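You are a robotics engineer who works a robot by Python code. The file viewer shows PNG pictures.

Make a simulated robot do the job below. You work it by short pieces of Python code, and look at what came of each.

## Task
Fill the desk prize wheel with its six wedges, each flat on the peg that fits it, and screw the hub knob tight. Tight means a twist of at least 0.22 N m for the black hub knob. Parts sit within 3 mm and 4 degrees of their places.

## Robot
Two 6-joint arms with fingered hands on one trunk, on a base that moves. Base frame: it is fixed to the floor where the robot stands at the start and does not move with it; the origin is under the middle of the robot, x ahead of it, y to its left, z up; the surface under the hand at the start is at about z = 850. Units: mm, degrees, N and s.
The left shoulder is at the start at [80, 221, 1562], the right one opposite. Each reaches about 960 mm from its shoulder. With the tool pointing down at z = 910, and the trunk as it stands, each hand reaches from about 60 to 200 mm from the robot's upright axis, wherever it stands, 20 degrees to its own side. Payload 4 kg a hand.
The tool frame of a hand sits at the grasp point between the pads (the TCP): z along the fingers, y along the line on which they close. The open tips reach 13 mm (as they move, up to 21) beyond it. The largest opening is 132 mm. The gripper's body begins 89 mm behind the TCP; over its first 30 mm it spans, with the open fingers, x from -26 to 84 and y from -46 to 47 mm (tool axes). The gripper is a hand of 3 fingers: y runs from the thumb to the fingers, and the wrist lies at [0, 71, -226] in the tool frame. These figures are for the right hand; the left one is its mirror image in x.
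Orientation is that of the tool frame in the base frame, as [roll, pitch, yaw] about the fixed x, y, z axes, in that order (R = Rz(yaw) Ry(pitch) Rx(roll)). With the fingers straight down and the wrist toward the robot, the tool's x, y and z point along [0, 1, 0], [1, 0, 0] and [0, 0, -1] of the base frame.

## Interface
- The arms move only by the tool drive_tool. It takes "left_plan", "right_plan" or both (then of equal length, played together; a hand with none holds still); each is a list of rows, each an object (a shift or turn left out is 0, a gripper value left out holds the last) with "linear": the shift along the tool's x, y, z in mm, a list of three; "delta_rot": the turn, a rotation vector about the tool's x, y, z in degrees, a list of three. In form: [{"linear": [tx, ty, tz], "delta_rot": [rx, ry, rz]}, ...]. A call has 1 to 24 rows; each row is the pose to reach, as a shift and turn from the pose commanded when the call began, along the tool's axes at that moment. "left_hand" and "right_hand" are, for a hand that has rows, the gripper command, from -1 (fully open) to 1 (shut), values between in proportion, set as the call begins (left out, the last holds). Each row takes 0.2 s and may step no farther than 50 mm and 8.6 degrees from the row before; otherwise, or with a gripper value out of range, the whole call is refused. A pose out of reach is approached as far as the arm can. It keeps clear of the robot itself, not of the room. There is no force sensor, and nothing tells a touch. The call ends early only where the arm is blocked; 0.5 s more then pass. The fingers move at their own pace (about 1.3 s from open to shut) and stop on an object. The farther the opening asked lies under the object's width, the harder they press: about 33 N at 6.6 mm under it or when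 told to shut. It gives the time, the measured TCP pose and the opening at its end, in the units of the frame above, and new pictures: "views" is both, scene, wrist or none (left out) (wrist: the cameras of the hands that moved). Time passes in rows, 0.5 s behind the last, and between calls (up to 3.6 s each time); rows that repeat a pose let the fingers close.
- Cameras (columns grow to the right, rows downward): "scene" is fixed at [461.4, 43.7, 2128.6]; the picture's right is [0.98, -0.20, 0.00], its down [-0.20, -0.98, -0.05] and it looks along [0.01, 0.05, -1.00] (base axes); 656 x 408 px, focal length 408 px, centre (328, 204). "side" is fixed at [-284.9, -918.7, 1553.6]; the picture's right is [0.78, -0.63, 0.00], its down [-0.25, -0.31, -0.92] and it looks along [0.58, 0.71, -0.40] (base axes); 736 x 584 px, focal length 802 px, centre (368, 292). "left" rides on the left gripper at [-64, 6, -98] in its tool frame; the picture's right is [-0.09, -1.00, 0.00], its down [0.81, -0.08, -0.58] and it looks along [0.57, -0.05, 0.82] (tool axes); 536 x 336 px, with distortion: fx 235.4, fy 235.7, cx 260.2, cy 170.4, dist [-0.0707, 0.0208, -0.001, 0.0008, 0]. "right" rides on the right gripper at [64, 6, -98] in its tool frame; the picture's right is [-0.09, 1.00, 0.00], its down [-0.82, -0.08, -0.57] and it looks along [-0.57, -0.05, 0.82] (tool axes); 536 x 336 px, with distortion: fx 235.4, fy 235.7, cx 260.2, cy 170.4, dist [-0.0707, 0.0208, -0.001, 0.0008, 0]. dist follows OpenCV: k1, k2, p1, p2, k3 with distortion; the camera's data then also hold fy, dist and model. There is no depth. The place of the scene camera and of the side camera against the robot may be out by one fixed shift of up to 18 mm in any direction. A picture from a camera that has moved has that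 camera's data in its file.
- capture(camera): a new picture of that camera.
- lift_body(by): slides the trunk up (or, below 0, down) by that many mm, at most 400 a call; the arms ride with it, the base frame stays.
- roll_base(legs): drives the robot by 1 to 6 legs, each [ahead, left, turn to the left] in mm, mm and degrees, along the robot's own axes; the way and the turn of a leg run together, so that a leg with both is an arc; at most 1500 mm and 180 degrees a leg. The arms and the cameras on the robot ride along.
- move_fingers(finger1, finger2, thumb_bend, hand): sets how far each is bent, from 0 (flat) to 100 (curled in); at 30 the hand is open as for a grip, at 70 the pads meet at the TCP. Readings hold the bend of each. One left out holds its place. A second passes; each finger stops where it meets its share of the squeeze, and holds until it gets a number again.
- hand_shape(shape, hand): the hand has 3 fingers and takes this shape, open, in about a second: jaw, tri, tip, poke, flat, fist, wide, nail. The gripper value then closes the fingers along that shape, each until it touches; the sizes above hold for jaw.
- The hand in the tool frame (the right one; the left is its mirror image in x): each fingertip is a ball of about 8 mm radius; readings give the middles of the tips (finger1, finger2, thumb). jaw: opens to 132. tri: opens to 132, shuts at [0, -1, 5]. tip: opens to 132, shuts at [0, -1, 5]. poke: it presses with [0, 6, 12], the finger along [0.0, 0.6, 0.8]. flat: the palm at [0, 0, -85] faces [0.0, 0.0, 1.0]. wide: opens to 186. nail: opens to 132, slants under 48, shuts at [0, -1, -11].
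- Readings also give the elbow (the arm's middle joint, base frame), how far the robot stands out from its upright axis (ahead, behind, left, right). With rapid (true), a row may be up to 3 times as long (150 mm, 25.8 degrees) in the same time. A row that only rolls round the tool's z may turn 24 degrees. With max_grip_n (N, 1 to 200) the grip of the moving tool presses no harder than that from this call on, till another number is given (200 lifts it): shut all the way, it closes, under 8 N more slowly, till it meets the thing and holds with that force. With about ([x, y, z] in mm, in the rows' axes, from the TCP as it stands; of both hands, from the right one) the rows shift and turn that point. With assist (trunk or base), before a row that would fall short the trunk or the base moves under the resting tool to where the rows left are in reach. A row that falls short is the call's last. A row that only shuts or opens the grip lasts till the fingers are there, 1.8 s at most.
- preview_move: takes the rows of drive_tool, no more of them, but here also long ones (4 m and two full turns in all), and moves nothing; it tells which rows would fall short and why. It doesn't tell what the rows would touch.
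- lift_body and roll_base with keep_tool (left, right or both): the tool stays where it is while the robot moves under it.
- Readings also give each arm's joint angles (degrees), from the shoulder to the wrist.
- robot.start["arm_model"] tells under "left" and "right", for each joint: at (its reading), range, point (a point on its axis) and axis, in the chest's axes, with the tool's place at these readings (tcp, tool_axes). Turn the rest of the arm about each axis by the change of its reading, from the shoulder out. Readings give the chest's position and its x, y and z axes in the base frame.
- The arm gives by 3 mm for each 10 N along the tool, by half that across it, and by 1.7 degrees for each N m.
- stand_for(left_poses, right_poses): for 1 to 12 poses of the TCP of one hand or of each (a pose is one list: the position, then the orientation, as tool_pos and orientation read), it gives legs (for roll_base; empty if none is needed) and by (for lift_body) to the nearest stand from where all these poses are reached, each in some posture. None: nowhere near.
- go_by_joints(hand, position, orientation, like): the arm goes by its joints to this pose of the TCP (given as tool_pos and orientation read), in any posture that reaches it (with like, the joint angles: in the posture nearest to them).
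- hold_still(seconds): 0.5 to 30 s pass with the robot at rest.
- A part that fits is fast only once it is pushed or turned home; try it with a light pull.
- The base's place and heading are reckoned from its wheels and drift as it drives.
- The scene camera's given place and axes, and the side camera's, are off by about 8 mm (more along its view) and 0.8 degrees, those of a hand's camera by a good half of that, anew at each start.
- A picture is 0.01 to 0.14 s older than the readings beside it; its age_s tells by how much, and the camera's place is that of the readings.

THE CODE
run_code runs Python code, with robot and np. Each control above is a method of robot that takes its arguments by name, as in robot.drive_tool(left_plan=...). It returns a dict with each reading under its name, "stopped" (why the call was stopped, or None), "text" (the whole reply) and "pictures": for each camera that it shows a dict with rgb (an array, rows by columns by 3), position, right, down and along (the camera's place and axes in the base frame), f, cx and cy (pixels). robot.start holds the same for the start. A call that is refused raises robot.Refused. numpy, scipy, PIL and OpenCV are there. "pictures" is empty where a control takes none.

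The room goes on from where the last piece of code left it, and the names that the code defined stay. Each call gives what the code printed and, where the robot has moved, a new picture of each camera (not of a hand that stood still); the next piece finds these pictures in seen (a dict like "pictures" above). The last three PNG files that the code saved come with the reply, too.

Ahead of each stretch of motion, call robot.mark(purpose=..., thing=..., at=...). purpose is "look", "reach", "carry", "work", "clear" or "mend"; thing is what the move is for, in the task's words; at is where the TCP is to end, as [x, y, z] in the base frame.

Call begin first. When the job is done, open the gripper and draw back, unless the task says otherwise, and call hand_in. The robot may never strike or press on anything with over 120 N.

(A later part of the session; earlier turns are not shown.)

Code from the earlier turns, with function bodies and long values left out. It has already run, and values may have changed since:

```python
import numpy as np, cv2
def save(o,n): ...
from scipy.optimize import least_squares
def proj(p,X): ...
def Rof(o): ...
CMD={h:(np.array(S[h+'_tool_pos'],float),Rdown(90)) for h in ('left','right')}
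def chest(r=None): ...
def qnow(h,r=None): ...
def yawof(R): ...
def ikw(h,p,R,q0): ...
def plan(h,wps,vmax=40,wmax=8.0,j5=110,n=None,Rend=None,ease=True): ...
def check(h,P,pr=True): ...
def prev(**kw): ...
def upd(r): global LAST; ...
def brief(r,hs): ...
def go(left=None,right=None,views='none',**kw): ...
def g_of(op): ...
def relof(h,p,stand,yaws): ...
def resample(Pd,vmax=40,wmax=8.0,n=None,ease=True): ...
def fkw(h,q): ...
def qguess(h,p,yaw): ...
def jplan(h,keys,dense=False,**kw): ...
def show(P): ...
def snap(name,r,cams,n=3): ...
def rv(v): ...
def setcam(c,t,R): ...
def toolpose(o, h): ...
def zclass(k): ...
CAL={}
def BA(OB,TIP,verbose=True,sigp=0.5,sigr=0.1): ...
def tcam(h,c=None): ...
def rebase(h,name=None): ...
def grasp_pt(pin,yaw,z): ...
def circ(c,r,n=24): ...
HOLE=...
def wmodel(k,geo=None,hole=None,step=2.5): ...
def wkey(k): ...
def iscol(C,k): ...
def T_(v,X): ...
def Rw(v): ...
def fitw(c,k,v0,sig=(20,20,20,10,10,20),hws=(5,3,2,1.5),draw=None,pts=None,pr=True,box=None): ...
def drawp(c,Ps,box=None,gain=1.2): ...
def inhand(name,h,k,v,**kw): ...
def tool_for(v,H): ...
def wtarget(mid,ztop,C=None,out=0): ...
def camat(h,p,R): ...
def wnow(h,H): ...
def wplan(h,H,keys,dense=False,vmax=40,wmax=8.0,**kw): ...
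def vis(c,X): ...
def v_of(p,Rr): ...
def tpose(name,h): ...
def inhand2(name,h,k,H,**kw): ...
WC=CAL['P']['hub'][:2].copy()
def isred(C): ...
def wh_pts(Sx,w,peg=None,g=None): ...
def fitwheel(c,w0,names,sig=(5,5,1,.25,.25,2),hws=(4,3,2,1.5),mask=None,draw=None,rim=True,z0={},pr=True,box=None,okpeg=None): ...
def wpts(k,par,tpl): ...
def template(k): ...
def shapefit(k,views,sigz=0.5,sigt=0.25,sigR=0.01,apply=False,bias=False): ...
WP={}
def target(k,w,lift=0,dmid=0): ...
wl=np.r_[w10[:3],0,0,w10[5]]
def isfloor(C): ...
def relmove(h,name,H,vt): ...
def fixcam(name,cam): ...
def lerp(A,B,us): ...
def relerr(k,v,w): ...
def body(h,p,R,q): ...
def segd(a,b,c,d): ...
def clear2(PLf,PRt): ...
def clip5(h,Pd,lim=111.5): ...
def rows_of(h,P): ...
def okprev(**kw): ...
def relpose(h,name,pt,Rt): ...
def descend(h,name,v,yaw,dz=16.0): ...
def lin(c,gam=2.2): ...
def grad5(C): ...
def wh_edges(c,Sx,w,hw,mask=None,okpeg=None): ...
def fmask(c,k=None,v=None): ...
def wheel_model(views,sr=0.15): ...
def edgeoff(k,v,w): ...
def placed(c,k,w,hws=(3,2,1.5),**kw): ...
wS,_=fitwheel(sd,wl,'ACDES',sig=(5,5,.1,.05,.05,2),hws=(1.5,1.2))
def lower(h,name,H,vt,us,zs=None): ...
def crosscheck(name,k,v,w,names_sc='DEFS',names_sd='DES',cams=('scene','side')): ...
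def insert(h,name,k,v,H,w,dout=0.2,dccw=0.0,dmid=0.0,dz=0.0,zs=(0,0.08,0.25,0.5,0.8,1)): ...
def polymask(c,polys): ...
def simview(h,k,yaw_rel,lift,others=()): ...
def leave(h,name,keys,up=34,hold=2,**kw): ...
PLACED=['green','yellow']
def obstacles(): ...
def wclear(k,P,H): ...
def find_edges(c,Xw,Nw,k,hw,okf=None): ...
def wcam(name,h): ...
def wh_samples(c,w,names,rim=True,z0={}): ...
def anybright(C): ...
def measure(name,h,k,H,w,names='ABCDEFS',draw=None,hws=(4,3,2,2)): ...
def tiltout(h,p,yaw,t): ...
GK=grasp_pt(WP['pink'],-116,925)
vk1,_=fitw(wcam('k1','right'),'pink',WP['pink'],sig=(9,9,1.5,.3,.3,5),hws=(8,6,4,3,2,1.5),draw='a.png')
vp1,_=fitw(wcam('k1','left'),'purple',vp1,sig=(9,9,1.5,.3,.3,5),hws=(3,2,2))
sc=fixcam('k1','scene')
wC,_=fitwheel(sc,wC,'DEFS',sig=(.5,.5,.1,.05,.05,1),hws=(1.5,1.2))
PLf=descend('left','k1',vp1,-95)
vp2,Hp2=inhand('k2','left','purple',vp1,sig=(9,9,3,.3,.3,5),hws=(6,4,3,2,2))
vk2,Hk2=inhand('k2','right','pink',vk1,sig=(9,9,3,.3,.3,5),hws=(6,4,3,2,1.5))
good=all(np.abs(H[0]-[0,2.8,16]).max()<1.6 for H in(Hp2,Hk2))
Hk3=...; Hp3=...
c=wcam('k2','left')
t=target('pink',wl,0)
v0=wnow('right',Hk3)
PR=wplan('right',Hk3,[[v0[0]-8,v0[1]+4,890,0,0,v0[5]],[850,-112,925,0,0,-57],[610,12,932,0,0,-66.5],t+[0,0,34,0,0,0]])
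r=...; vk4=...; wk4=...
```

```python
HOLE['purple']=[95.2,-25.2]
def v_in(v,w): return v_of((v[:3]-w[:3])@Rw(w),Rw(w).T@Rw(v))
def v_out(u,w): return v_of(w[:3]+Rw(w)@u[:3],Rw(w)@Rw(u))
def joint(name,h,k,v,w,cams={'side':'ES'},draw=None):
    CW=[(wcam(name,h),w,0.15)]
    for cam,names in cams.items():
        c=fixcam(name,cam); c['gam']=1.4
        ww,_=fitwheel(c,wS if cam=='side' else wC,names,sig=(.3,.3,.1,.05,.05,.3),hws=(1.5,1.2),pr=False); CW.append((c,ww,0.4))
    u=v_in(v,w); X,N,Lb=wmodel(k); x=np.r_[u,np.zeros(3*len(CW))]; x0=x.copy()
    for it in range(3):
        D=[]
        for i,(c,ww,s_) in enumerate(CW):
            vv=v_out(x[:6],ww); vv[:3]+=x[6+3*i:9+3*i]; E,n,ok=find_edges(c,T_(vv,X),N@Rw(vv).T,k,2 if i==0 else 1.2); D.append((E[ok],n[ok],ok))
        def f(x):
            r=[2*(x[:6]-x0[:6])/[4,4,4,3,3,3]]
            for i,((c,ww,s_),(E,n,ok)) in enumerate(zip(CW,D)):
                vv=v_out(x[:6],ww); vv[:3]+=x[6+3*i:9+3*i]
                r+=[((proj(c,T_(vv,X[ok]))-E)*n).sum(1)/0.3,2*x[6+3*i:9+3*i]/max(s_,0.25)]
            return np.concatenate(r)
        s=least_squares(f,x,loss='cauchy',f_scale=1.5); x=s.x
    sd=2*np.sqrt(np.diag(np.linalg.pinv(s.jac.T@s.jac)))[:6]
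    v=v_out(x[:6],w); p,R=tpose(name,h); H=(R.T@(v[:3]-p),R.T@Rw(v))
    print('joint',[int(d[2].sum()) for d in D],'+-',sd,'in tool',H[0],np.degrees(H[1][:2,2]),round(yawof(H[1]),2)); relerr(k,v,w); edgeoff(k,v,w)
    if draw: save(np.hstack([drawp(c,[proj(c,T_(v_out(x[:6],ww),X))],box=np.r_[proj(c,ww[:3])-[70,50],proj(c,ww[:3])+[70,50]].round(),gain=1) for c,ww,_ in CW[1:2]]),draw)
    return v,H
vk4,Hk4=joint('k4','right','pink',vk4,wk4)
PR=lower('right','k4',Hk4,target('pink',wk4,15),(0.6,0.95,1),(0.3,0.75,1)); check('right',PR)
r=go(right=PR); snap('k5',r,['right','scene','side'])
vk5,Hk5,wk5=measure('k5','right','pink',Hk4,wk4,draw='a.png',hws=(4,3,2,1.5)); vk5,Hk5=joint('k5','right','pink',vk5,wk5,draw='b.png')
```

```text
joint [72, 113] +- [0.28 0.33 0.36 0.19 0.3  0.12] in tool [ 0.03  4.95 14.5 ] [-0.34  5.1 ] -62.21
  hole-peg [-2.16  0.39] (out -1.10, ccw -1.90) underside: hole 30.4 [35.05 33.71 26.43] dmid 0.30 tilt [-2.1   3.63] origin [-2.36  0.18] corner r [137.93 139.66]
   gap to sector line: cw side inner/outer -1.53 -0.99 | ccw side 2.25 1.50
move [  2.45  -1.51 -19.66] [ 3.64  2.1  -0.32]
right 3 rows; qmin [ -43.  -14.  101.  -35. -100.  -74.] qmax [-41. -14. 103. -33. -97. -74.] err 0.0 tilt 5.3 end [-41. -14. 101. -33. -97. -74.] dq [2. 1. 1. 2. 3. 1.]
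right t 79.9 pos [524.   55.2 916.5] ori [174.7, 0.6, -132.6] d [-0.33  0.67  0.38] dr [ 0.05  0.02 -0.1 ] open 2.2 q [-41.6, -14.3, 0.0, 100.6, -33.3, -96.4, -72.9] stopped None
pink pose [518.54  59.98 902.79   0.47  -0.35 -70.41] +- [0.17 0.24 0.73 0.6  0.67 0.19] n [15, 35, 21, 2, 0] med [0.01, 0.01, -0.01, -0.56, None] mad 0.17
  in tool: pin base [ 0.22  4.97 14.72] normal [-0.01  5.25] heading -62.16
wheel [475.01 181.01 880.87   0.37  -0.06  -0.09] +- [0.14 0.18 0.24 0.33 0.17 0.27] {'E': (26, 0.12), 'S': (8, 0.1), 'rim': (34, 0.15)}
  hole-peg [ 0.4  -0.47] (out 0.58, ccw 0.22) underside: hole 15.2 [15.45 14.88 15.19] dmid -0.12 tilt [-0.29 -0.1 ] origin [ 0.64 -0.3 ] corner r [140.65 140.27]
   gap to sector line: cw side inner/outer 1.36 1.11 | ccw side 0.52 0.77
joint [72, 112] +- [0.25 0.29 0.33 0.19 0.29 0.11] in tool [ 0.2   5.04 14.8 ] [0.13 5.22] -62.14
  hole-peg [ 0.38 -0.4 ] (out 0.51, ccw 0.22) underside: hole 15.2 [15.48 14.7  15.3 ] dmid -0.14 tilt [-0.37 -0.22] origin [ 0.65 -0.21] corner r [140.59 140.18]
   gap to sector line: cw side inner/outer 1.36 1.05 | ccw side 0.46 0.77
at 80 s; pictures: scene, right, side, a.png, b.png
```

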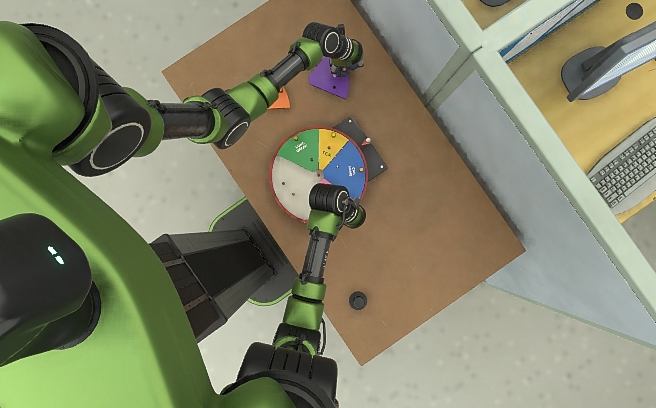

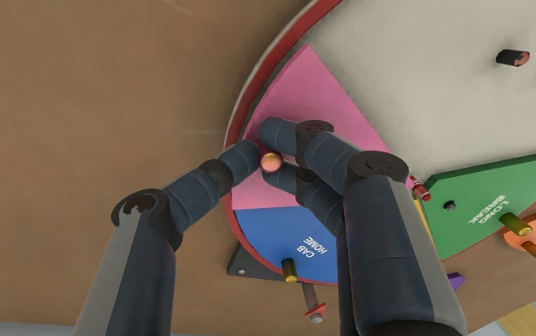

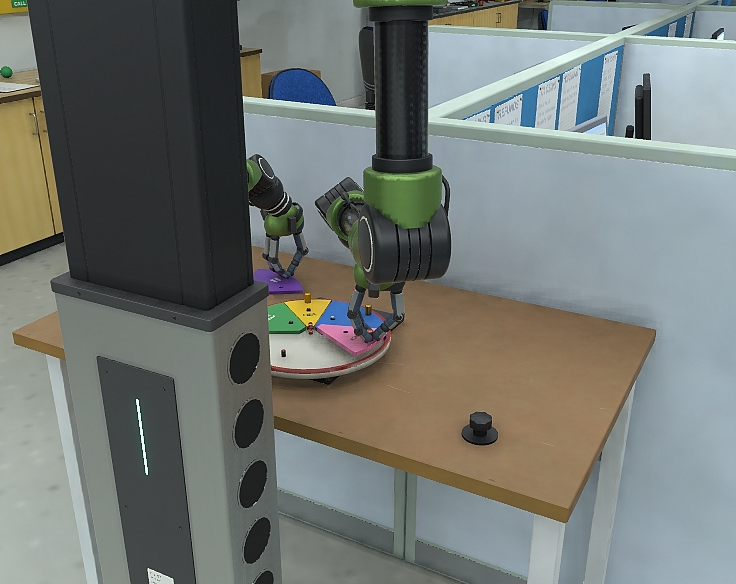

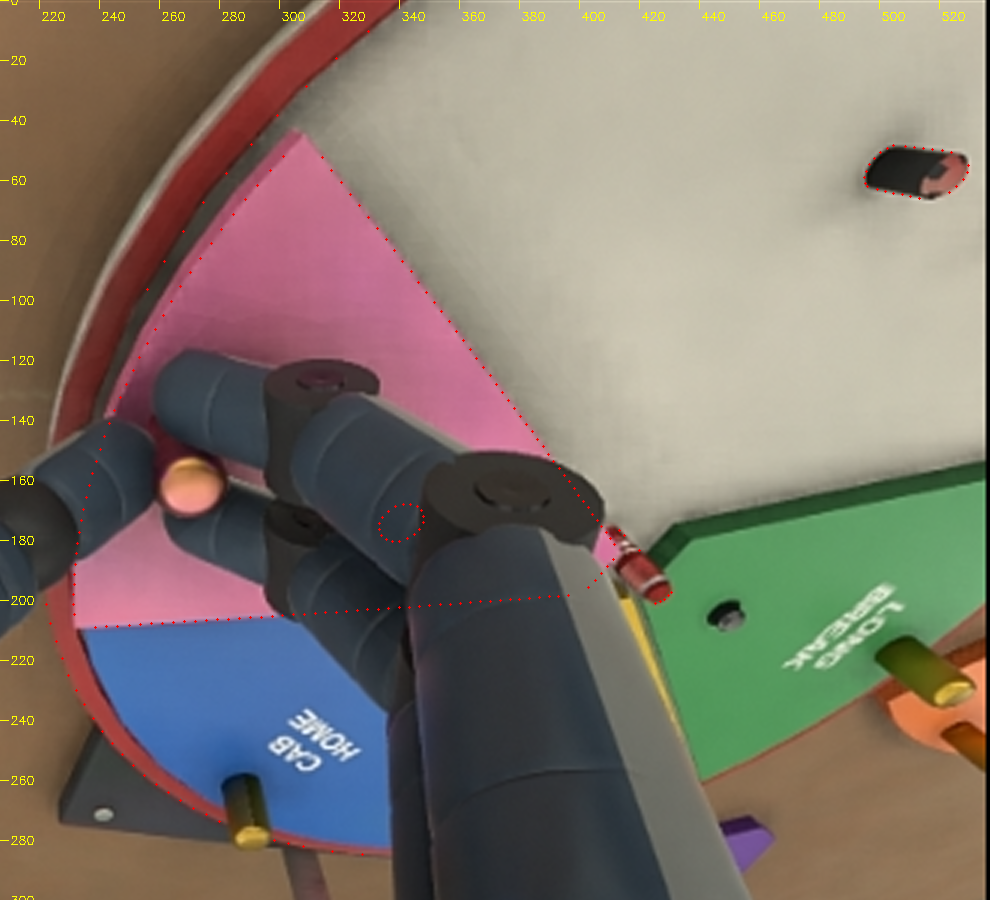

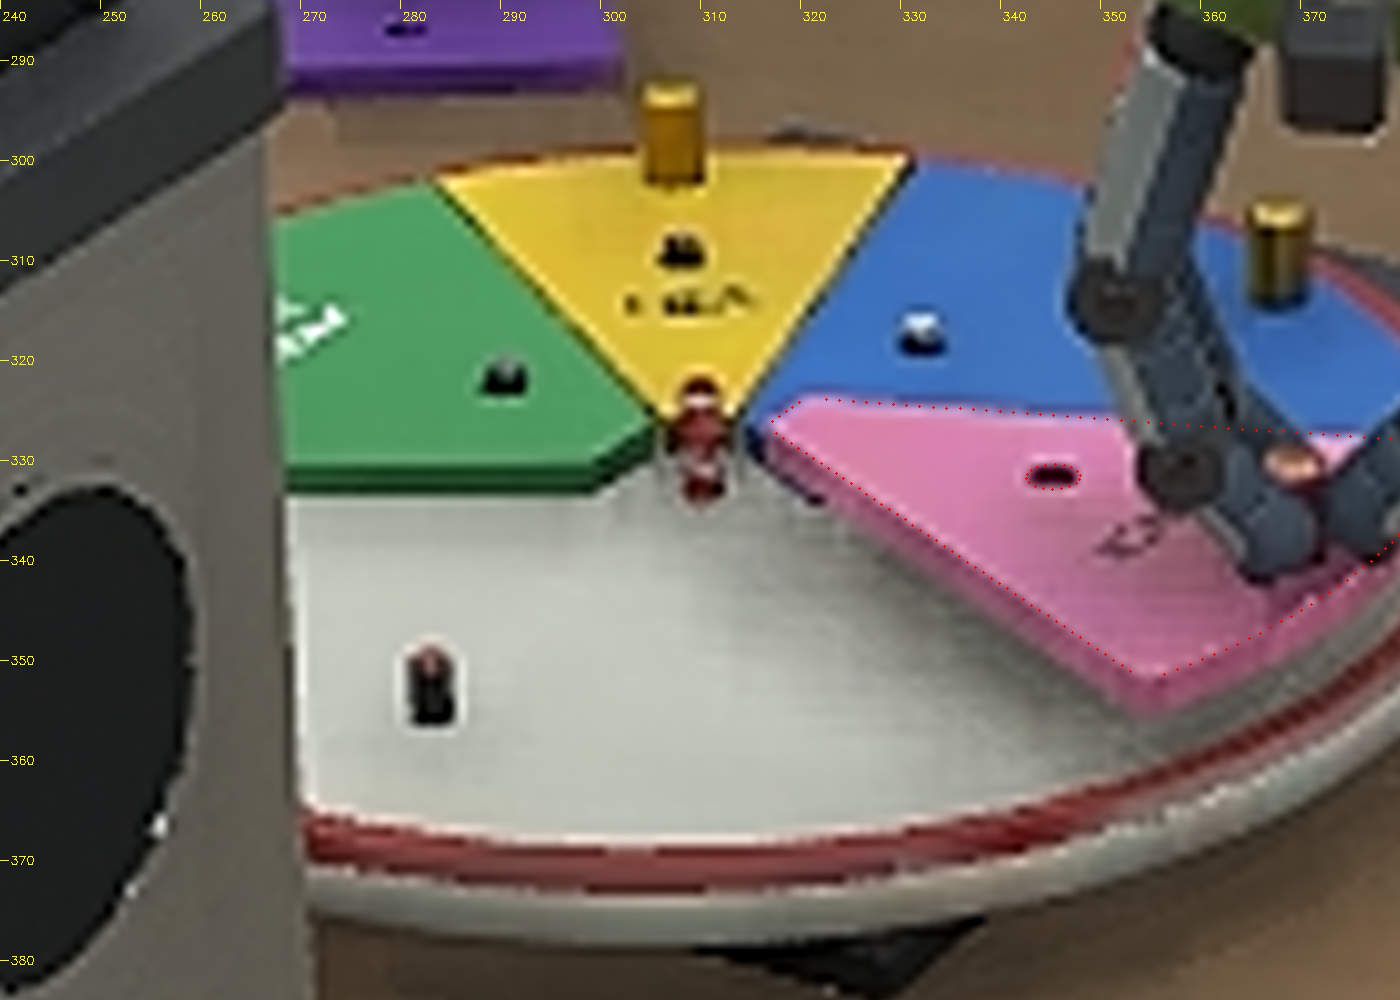

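```python
PR=insert('right','k5','pink',vk5,Hk5,wk5,dout=0.1,dccw=-0.1,zs=(0.03,0.15,0.45,0.8,1))
r=go(right=PR); snap('k6',r,['right','scene','side']); print(r['right_fingertips'])
vk6,Hk6,wk6=measure('k6','right','pink',Hk5,wk5,draw='a.png',hws=(10,6,4,3,2,1.5)); vk6,Hk6=joint('k6','right','pink',vk6,wk6,draw='b.png')
```

```text
move [ -0.19   0.48 -15.1 ] [-0.22  0.37  0.15]
right t 81.3 pos [524.8  55.4 902.3] ori [174.4, 0.2, -132.3] d [0.66 0.4  1.28] dr [0.18 0.14 0.06] open 2.2 q [-41.1, -13.7, 0.0, 97.6, -33.0, -94.2, -72.3] stopped None
[[11.9, 10.1, 4.4], [-11.1, 9.9, 5.2], [0.1, -5.6, 2.8]]
pink pose [520.23  59.98 888.9   -0.16   0.12 -69.87] +- [0.17 0.26 0.76 0.62 0.65 0.19] n [15, 35, 21, 2, 0] med [-0.01, -0.01, -0.01, -0.08, None] mad 0.14
  in tool: pin base [ 0.27  4.85 14.1 ] normal [-0.48  5.55] heading -62.33
wheel [475.48 180.82 880.69   0.16  -0.07   0.04] +- [0.14 0.2  0.22 0.34 0.16 0.28] {'B': (1, 0.39), 'E': (12, 0.09), 'S': (23, 0.4), 'rim': (27, 0.09)}
  hole-peg [ 0.96 -0.61] (out 0.90, ccw 0.70) underside: hole 0.8 [0.73 1.28 0.52] dmid 0.29 tilt [0.2  0.32] origin [ 0.71 -0.64] corner r [140.95 140.62]
   gap to sector line: cw side inner/outer 1.59 2.19 | ccw side 0.56 -0.04
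joint [73, 113] +- [0.26 0.32 0.37 0.19 0.29 0.12] in tool [ 0.2   5.07 14.64] [0.18 5.52] -62.22
  hole-peg [ 0.92 -0.35] (out 0.64, ccw 0.75) underside: hole 0.6 [0.74 0.24 0.71] dmid 0.16 tilt [-0.23 -0.19] origin [ 0.82 -0.31] corner r [140.78 140.28]
   gap to sector line: cw side inner/outer 1.64 1.98 | ccw side 0.30 -0.04
at 81 s; pictures: scene, right, side, a.png, b.png
```

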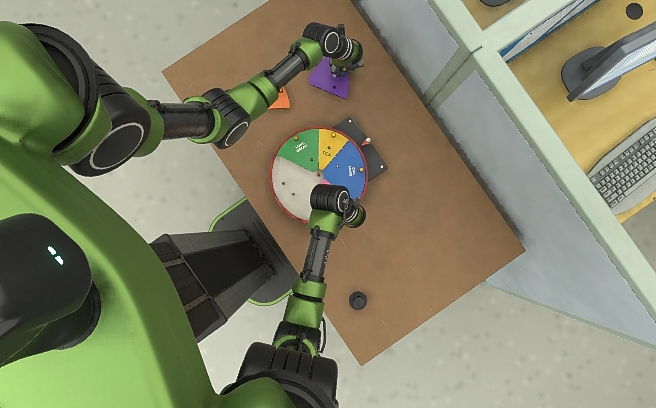

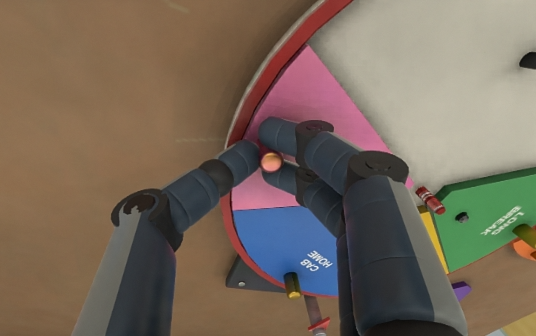

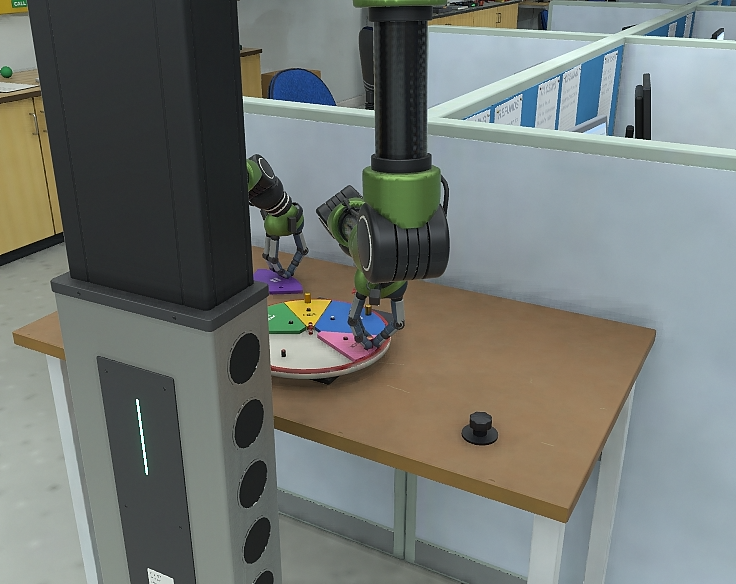

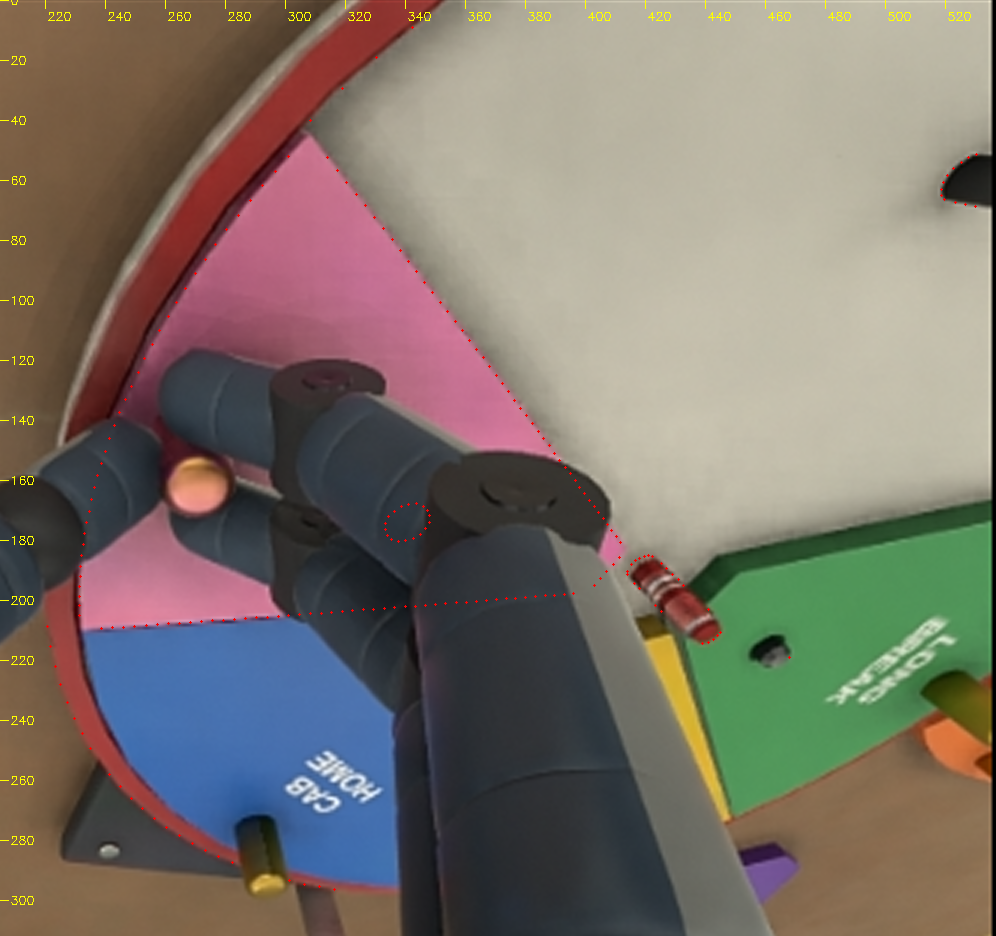

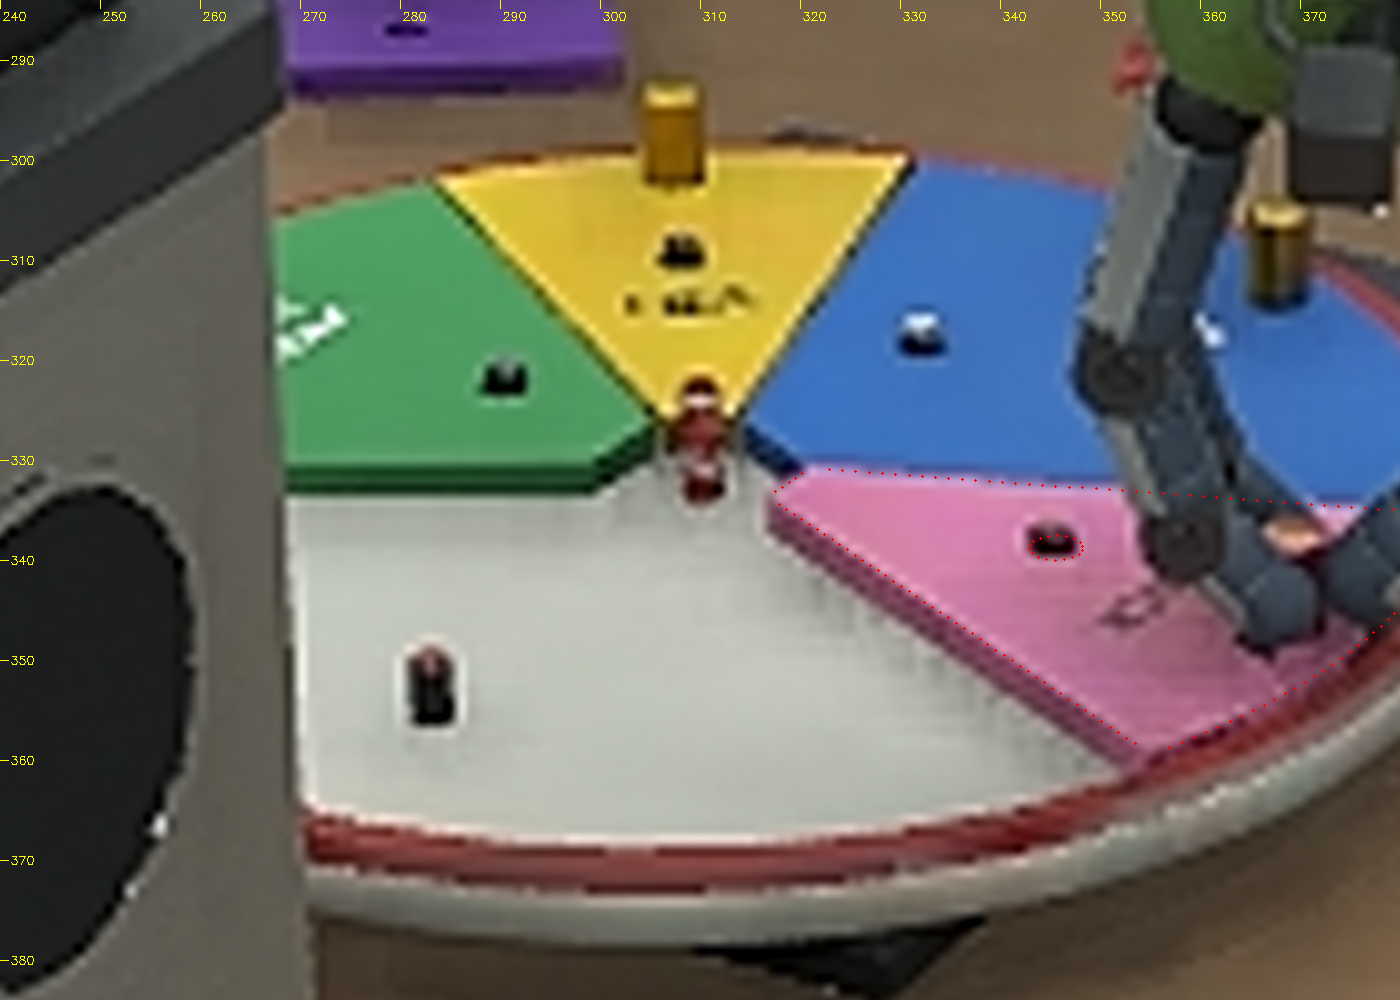

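```python
KN=CAL['P']['knob'].copy()
for yaw in(-160,-145,-130,-120): print(yaw,qguess('right',np.r_[KN[:2],940],yaw),qguess('right',np.r_[KN[:2],877],yaw))
for yaw in(-150,-145,-140,-135,-40,-30,-25,-20): print('hub',yaw,qguess('right',np.r_[WC,915],yaw),qguess('right',np.r_[WC,935],yaw))
PR=leave('right','k6',[(520,-60,945,-134),(*KN[:2],940,-138)],hold=3); show(PR); check('right',PR)
rebase('left','k3'); p0,R0=CMD['left']
PLf=[(p0,R0)]*(len(PR)-6)+[(p0+[0,0,z],R0) for z in (3,10,22,35,45,50)]
clear2(PLf,PR); print(okprev(left=PLf,right=PR))
```

```text
-160 [ 13.49 -38.48 118.91 -40.76 -76.41 -91.48] [ 13.53 -35.08 106.35 -42.63 -69.54 -85.14]
-145 [  16.38  -41.14  119.88  -39.45  -63.75 -104.64] [ 16.42 -37.48 107.28 -42.8  -56.99 -97.92]
-130 [  22.79  -43.34  120.58  -33.36  -50.01 -123.72] [  22.84  -39.45  107.95  -38.2   -42.88 -116.73]
-120 [  29.25  -44.35  120.87  -23.62  -41.66 -142.93] [  29.3   -40.34  108.23  -28.48  -33.87 -136.82]
hub -150 [ -56.22    6.87   77.88  -27.14 -114.87  -45.18] [ -56.22    6.31   81.95  -27.95 -117.98  -47.  ]
hub -145 [ -56.85    6.19   78.73  -29.26 -112.95  -49.47] [ -56.85    5.64   82.77  -30.05 -115.99  -51.37]
hub -140 [ -57.43    5.46   79.62  -31.2  -110.87  -53.65] [ -57.43    4.93   83.64  -31.95 -113.84  -55.62]
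hub -135 [ -57.97    4.69   80.56  -32.94 -108.64  -57.74] [ -57.97    4.17   84.56  -33.64 -111.55  -59.77]
hub -40 [ -54.24  -10.98   97.06  -22.3   -51.84 -143.75] [ -54.24  -11.43  100.84  -21.38  -54.92 -145.29]
hub -30 [ -52.07  -11.67   97.67  -13.36  -48.01 -158.83] [ -52.07  -12.12  101.44  -12.72  -51.24 -159.82]
hub -25 [ -50.92  -11.87   97.85   -8.24  -46.83 -167.02] [ -50.92  -12.32  101.62   -7.83  -50.11 -167.64]
hub -20 [ -49.75  -11.97   97.94   -2.83  -46.21 -175.47] [ -49.75  -12.43  101.71   -2.69  -49.52 -175.69]
524,55,902 y-132 t5 | 524,55,902 y-132 t5 | 524,55,902 y-132 t5 | 524,55,924 y-132 t5 | 523,29,941 y-132 t3 | 522,-10,944 y-133 t3 | 520,-49,944 y-133 t2 | 518,-89,944 y-134 t2 | 517,-129,944 y-135 t1 | 515,-168,943 y-136 t0 | 514,-202,941 y-137 t0 | 514,-216,940 y-138 t0
right 12 rows; qmin [ -41.  -42.   98.  -40. -100. -113.] qmax [ 19. -13. 120. -33. -57. -73.] err 0.0 tilt 5.6 end [  19.  -42.  120.  -37.  -57. -113.] dq [15.  5.  6.  1. 10. 10.]
arm gap [176, 176, 176, 169, 180, 208, 237, 267, 298, 302, 298, 292] max u (partition at 660) 533
right hand would fall short: row 12 (row 12: the arm would meet the robot's body; short by 13.0 mm and 0.0 degrees; no clear posture reaches the last pose from here; it does with the base 100.0 mm ahead and 0.0 to the left; it does with the tool turned by [-11.0, -10.0, 0.0] degrees about the base axes; with assist the robot looks for a place from which the rows are in reach)
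left fingertips at the last pose, as now bent (base frame): [[615.0, 494.0, 919.0], [616.0, 469.0, 920.0], [632.0, 480.0, 921.0]]
right fingertips at the last pose, as now bent (base frame): [[498.0, -218.0, 936.0], [516.0, -202.0, 936.0], [518.0, -222.0, 938.0]]
False
at 81 s; pictures: scene, side
```

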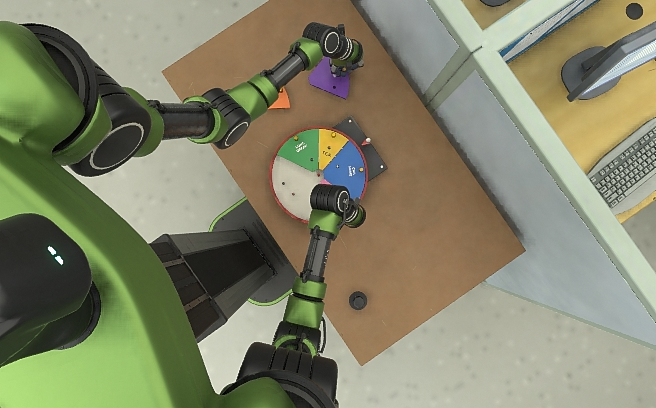

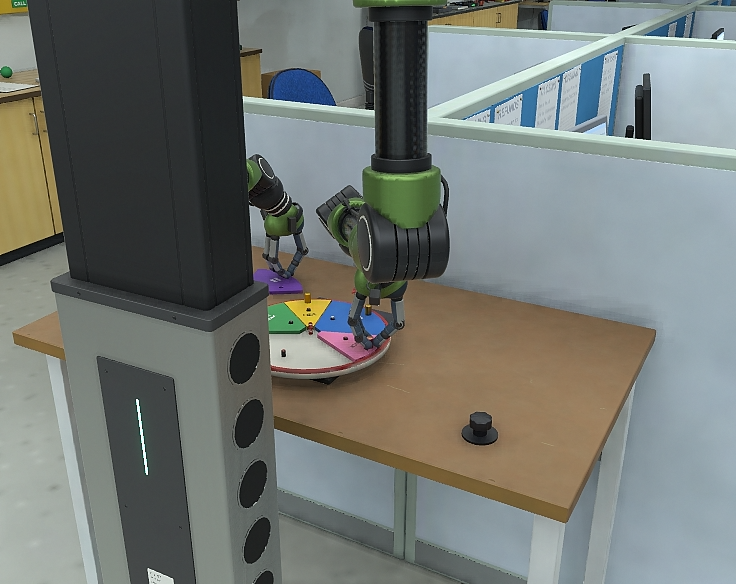

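```python
for yaw in(-150,-160,-170,-180):
    P=leave('right','k6',[(520,-60,945,(-132+yaw)/2),(*KN[:2],930,yaw),(*KN[:2],875,yaw)],hold=0); Q=check('right',P)
    r=robot.preview_move(right_plan=rows_of('right',P)); print(yaw,r['text'].split('\n')[0][:200])
```

```text
right 11 rows; qmin [ -41.  -39.  102.  -43. -101.  -99.] qmax [ 16. -14. 119. -33. -61. -75.] err 0.0 tilt 5.2 end [ 15. -37. 107. -43. -61. -93.] dq [14.  5.  6.  2.  9.  8.]
-150 right hand would fall short: row 9, 10, 11 (row 9: the arm would meet the robot's body; short by 8.0 mm and 0.0 degrees; no clear posture reaches the last pose from here; it does with the base 100.0 m
right 11 rows; qmin [ -41.  -37.  102.  -43. -101.  -91.] qmax [ 15. -14. 118. -33. -69. -74.] err 0.0 tilt 5.2 end [ 14. -35. 106. -43. -69. -85.] dq [13.  4.  6.  2.  7.  6.]
-160 every row is in reach
right 11 rows; qmin [ -41.  -36.  102.  -41. -103.  -83.] qmax [ 14. -14. 118. -33. -77. -71.] err 0.0 tilt 5.2 end [ 13. -33. 105. -41. -77. -78.] dq [12.  4.  6.  2.  6.  5.]
-170 every row is in reach
right 11 rows; qmin [ -41.  -34.  102.  -40. -106.  -77.] qmax [ 14. -14. 117. -33. -83. -67.] err 0.0 tilt 5.2 end [ 14. -32. 104. -40. -83. -71.] dq [12.  4.  6.  2.  6.  4.]
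-180 every row is in reach
at 81 s; pictures: scene, side
```

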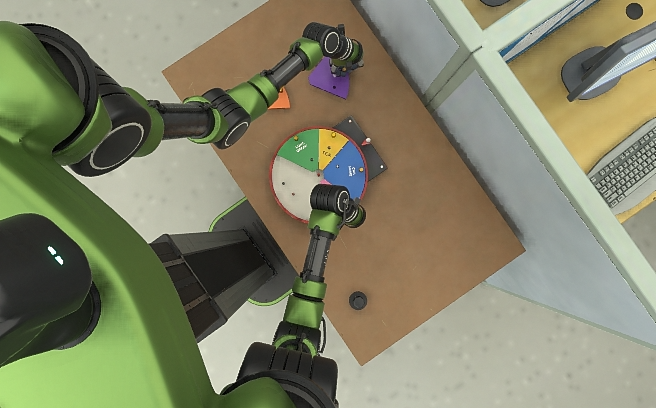

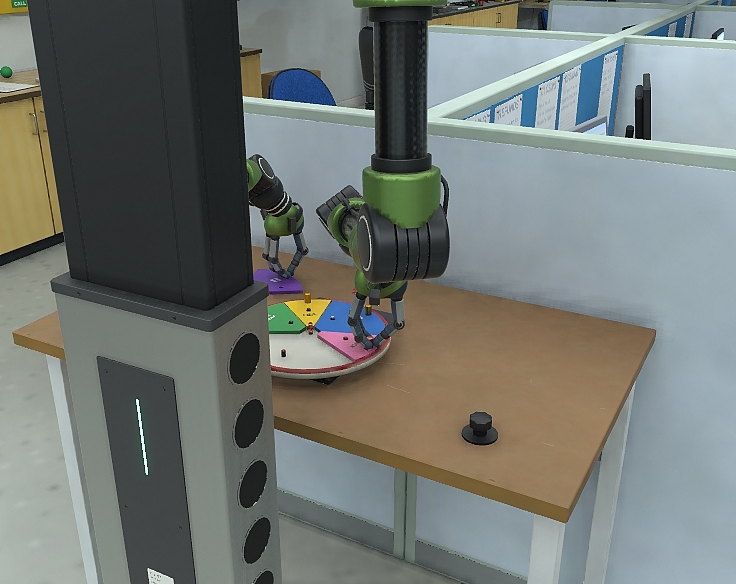

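```python
PR=leave('right','k6',[(520,-60,945,-150),(*KN[:2],932,-172)],hold=3)
p0,R0=CMD['left']; PLf=[(p0,R0)]*(len(PR)-6)+[(p0+[0,0,z],R0) for z in (3,10,22,35,45,50)]
if okprev(left=PLf,right=PR):
    robot.mark(purpose='reach',thing='hub knob (right hand); the left hand lifts the purple wedge',at=PR[-1][0].tolist())
    r=go(left=PLf,right=PR,right_hand=g_of(30)); print(r['left_fingertips'],r['left_bend']); snap('p4',r,['left','right','scene','side'])
    PLACED.append('pink')
    vp4,Hp4=inhand2('p4','left','purple',Hp3,hws=(25,15,10,6,4,3,2,2),draw='a.png')
    sc=fixcam('p4','scene'); sc['gam']=1.4; wC,_=fitwheel(sc,wC,'EFS',sig=(.5,.5,.1,.05,.05,1),hws=(1.5,1.2))
    placed(sc,'pink',wC,hws=(1.5,1.2),pr=False)
    sd=fixcam('p4','side'); sd['gam']=1.4; placed(sd,'pink',wS,hws=(1.5,1.2),pr=False)
```

```text
left t 85.0 pos [621.4 480.4 923.6] ori [-179.8, 0.3, -94.8] d [-1.34  0.42  0.99] dr [ 0.4  -0.18  0.03] open 3.1 q [11.3, 10.0, 0.0, 74.8, 29.7, -55.4, 129.6] stopped None
right t 85.0 pos [ 514.7 -218.1  932.3] ori [-179.6, 0.0, -171.7] d [ 0.41 -1.82  0.3 ] dr [-0.4  -0.06  0.3 ] open 29.7 q [13.7, -36.0, 0.0, 115.9, -40.6, -83.4, -82.2] stopped None
[[-11.7, 9.0, 4.7], [12.3, 3.7, 4.0], [-0.8, -8.8, 3.1]] [70.0, 72.0, 68.0]
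purple pose [619.52 481.23 907.9    0.62  -5.02   0.76] +- [0.12 0.56 0.99 0.89 0.48 0.25] n [34, 15, 43, 5, 0] med [0.04, -0.14, 0.09, 0.08, None] mad 0.19
  in tool: pin base [-0.3   1.39 15.03] normal [0.74 4.82] heading -95.55
wheel [474.99 179.88 880.66   0.     0.01   0.07] +- [0.24 0.32 0.1  0.05 0.05 0.31] {'E': (26, 0.15), 'F': (26, 0.09), 'S': (31, 0.15), 'rim': (162, 0.15)}
  hole-peg [0.26 0.25] (out -0.15, ccw 0.33) underside: hole -0.0 [ 0. -0. -0.] dmid 0.08 tilt [-0.  0.] origin [0.27 0.33] corner r [139.94 139.66]
   gap to sector line: cw side inner/outer 1.03 1.19 | ccw side 0.31 0.15
  hole-peg [0.35 1.13] (out -0.94, ccw 0.72) underside: hole 0.0 [ 0.02 -0.02  0.  ] dmid 0.25 tilt [-0.02 -0.  ] origin [0.15 1.12] corner r [139.27 138.87]
   gap to sector line: cw side inner/outer 0.93 1.46 | ccw side -0.20 -0.73
at 85 s; pictures: scene, right, left, side, a.png
```

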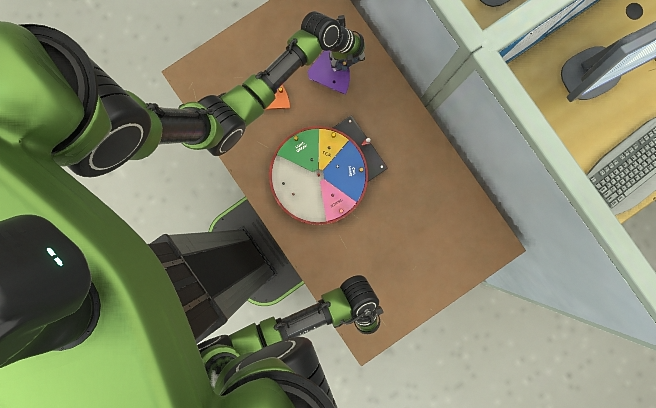

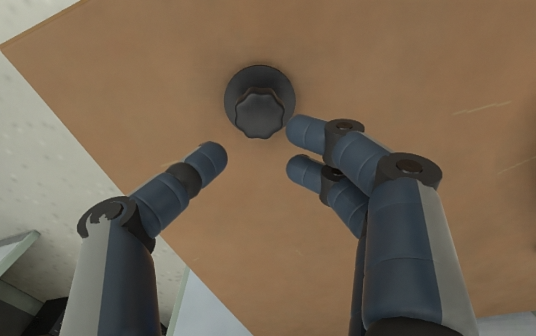

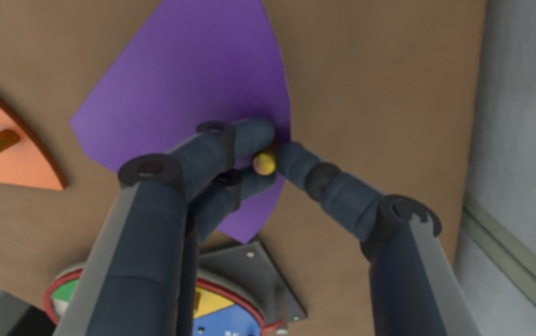

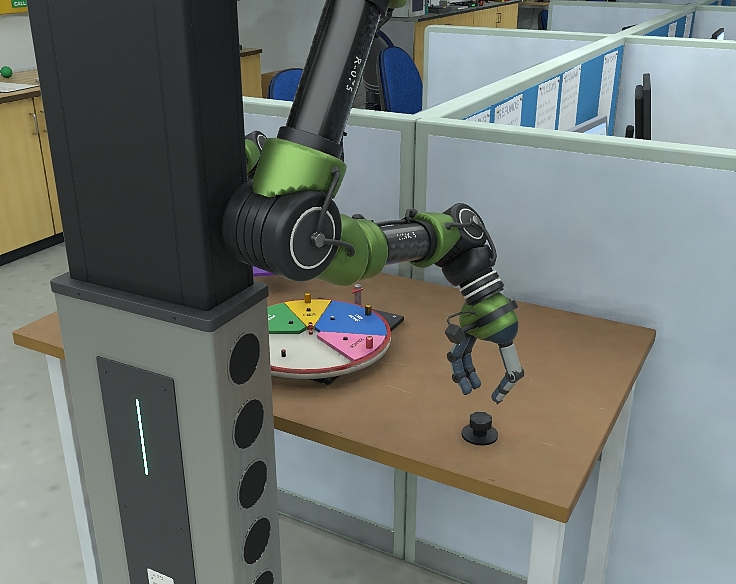

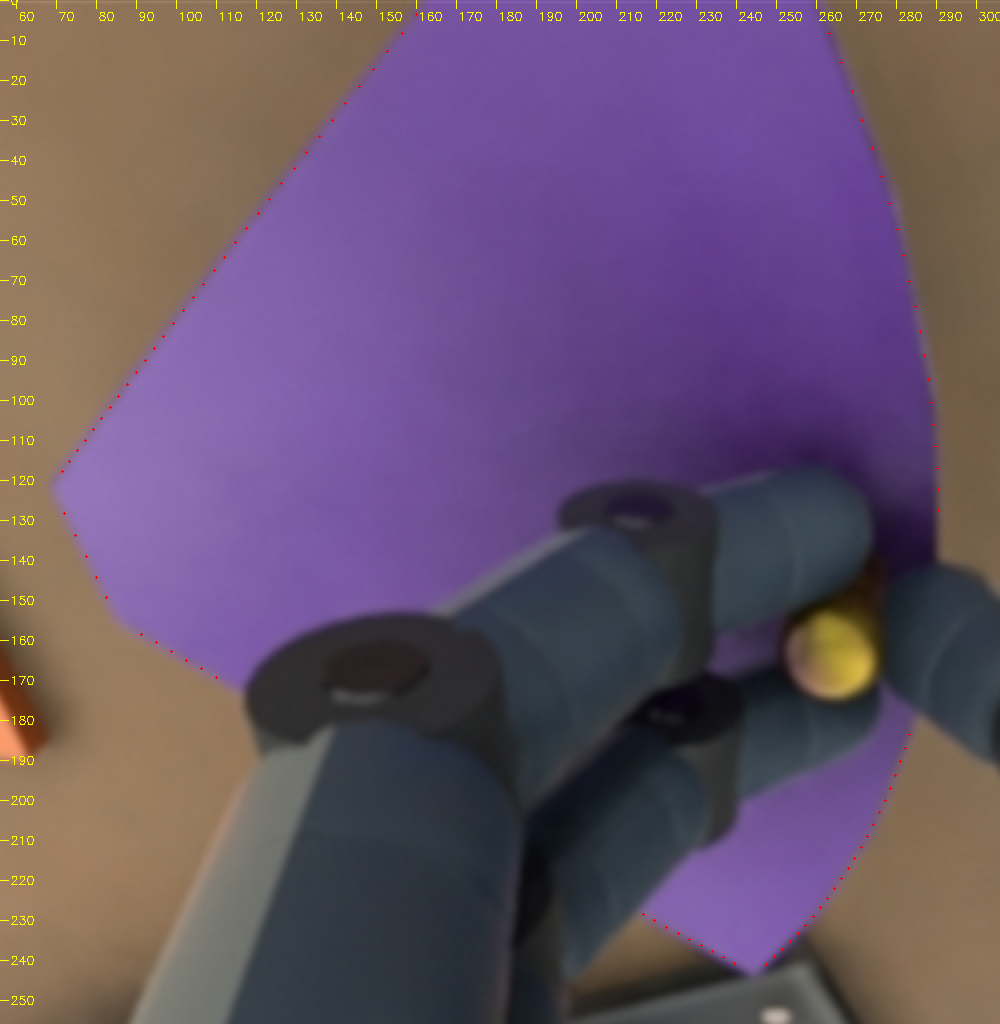

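```python
rebase('left','p4'); t=target('purple',wl,0); v0=wnow('left',Hp4); print(t,v0)
PLf=wplan('left',Hp4,[[600,445,930,0,-2.5,-12],[500,270,936,0,0,-68],t+[14,26,40,0,0,10],t+[0,0,34,0,0,0]]); show(PLf); check('left',PLf); wclear('purple',PLf,Hp4); clear2(PLf,[CMD['right']])
if okprev(left=PLf):
    robot.mark(purpose='carry',thing='purple wedge',at=tool_for(t,Hp4)[0].tolist())
    r=go(left=PLf); print(r['left_fingertips']); snap('p5',r,['left','scene','side'])
    vp5,Hp5,wp5=measure('p5','left','purple',Hp4,wl,draw='a.png',hws=(8,5,3,2,2)); vp5,Hp5=joint('p5','left','purple',vp5,wp5,cams={'side':'S'},draw='b.png')
```

```text
[ 391.47   81.63  888.15    0.      0.   -130.41] [619.52 481.23 907.9    0.62  -5.02   0.76]
614,468,932 y-98 t0 | 603,446,944 y-106 t2 | 590,422,946 y-114 t3 | 576,398,948 y-122 t3 | 562,373,949 y-130 t4 | 548,348,949 y-138 t4 | 533,323,950 y-145 t4 | 518,298,950 y-153 t4 | 504,273,950 y-161 t4 | 489,248,950 y-169 t4 | 474,223,950 y-177 t4 | 459,198,949 y174 t4 | 444,174,948 y167 t4 | 429,149,946 y159 t4 | 415,126,945 y151 t4 | 402,103,942 y143 t4 | 393,86,939 y136 t4 | 389,79,937 y134 t4
left 18 rows; qmin [ -50.  -18.   78.   30. -102.   74.] qmax [ 11.   9. 109.  35. -60. 128.] err 0.0 tilt 4.9 end [ -50.  -17.  107.   33. -102.   74.] dq [6. 3. 5. 1. 7. 5.]
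[(82, 'pin_orange'), (64, 'rim60'), (37, 'rim70'), (35, 'rim80'), (37, 'rim90'), (30, 'pin_yellow'), (21, 'pin_green'), (21, 'pin_green'), (21, 'pin_green'), (21, 'pin_green'), (21, 'pin_yellow'), (20, 'pin_green'), (19, 'pin_green'), (20, 'S'), (18, 'S'), (16, 'S'), (12, 'S'), (12, 'S')]
arm gap [299, 298, 297, 296, 295, 293, 292, 290, 290, 285, 261, 239, 219, 198, 177, 154, 140, 135] max u (partition at 660) 525
left t 89.8 pos [390.4  80.1 937.8] ori [175.4, -0.6, 134.0] d [0.91 0.23 0.79] dr [-0.26  0.07 -0.06] open 3.1 q [-49.8, -17.0, 0.0, 106.1, 33.6, -101.0, 73.5] stopped None
[[-11.7, 9.0, 4.7], [12.3, 3.7, 4.0], [-0.8, -8.8, 3.1]]
purple pose [ 391.93   81.57  922.36   -1.71    2.54 -129.6 ] +- [0.46 0.36 0.9  0.84 0.43 0.3 ] n [34, 14, 43, 5, 0] med [-0.02, -0.11, 0.07, 0.07, None] mad 0.16
  in tool: pin base [-0.53  1.35 15.02] normal [0.06 7.66] heading -96.47
wheel [474.35 179.77 879.21  -0.03  -0.     0.5 ] +- [0.4  0.28 0.33 0.2  0.18 0.4 ] {'B': (1, 0.2), 'D': (3, 0.16), 'S': (3, 0.05), 'rim': (20, 0.41)}
  hole-peg [-0.79  0.83] (out -0.12, ccw -1.14) underside: hole 34.1 [33.46 36.07 29.73] dmid 0.13 tilt [2.55 1.66] origin [-0.98  0.32] corner r [139.66 140.72]
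   gap to sector line: cw side inner/outer 0.25 0.42 | ccw side 1.70 1.39
joint [94, 130] +- [0.31 0.33 0.36 0.2  0.14 0.13] in tool [-0.45  1.3  14.77] [0.36 7.77] -96.39
  hole-peg [-0.81  0.84] (out -0.11, ccw -1.16) underside: hole 34.0 [34.08 35.85 29.75] dmid 0.04 tilt [2.43 1.95] origin [-0.94  0.19] corner r [139.77 140.71]
   gap to sector line: cw side inner/outer 0.36 0.34 | ccw side 1.68 1.53
at 90 s; pictures: scene, left, side, a.png, b.png
```

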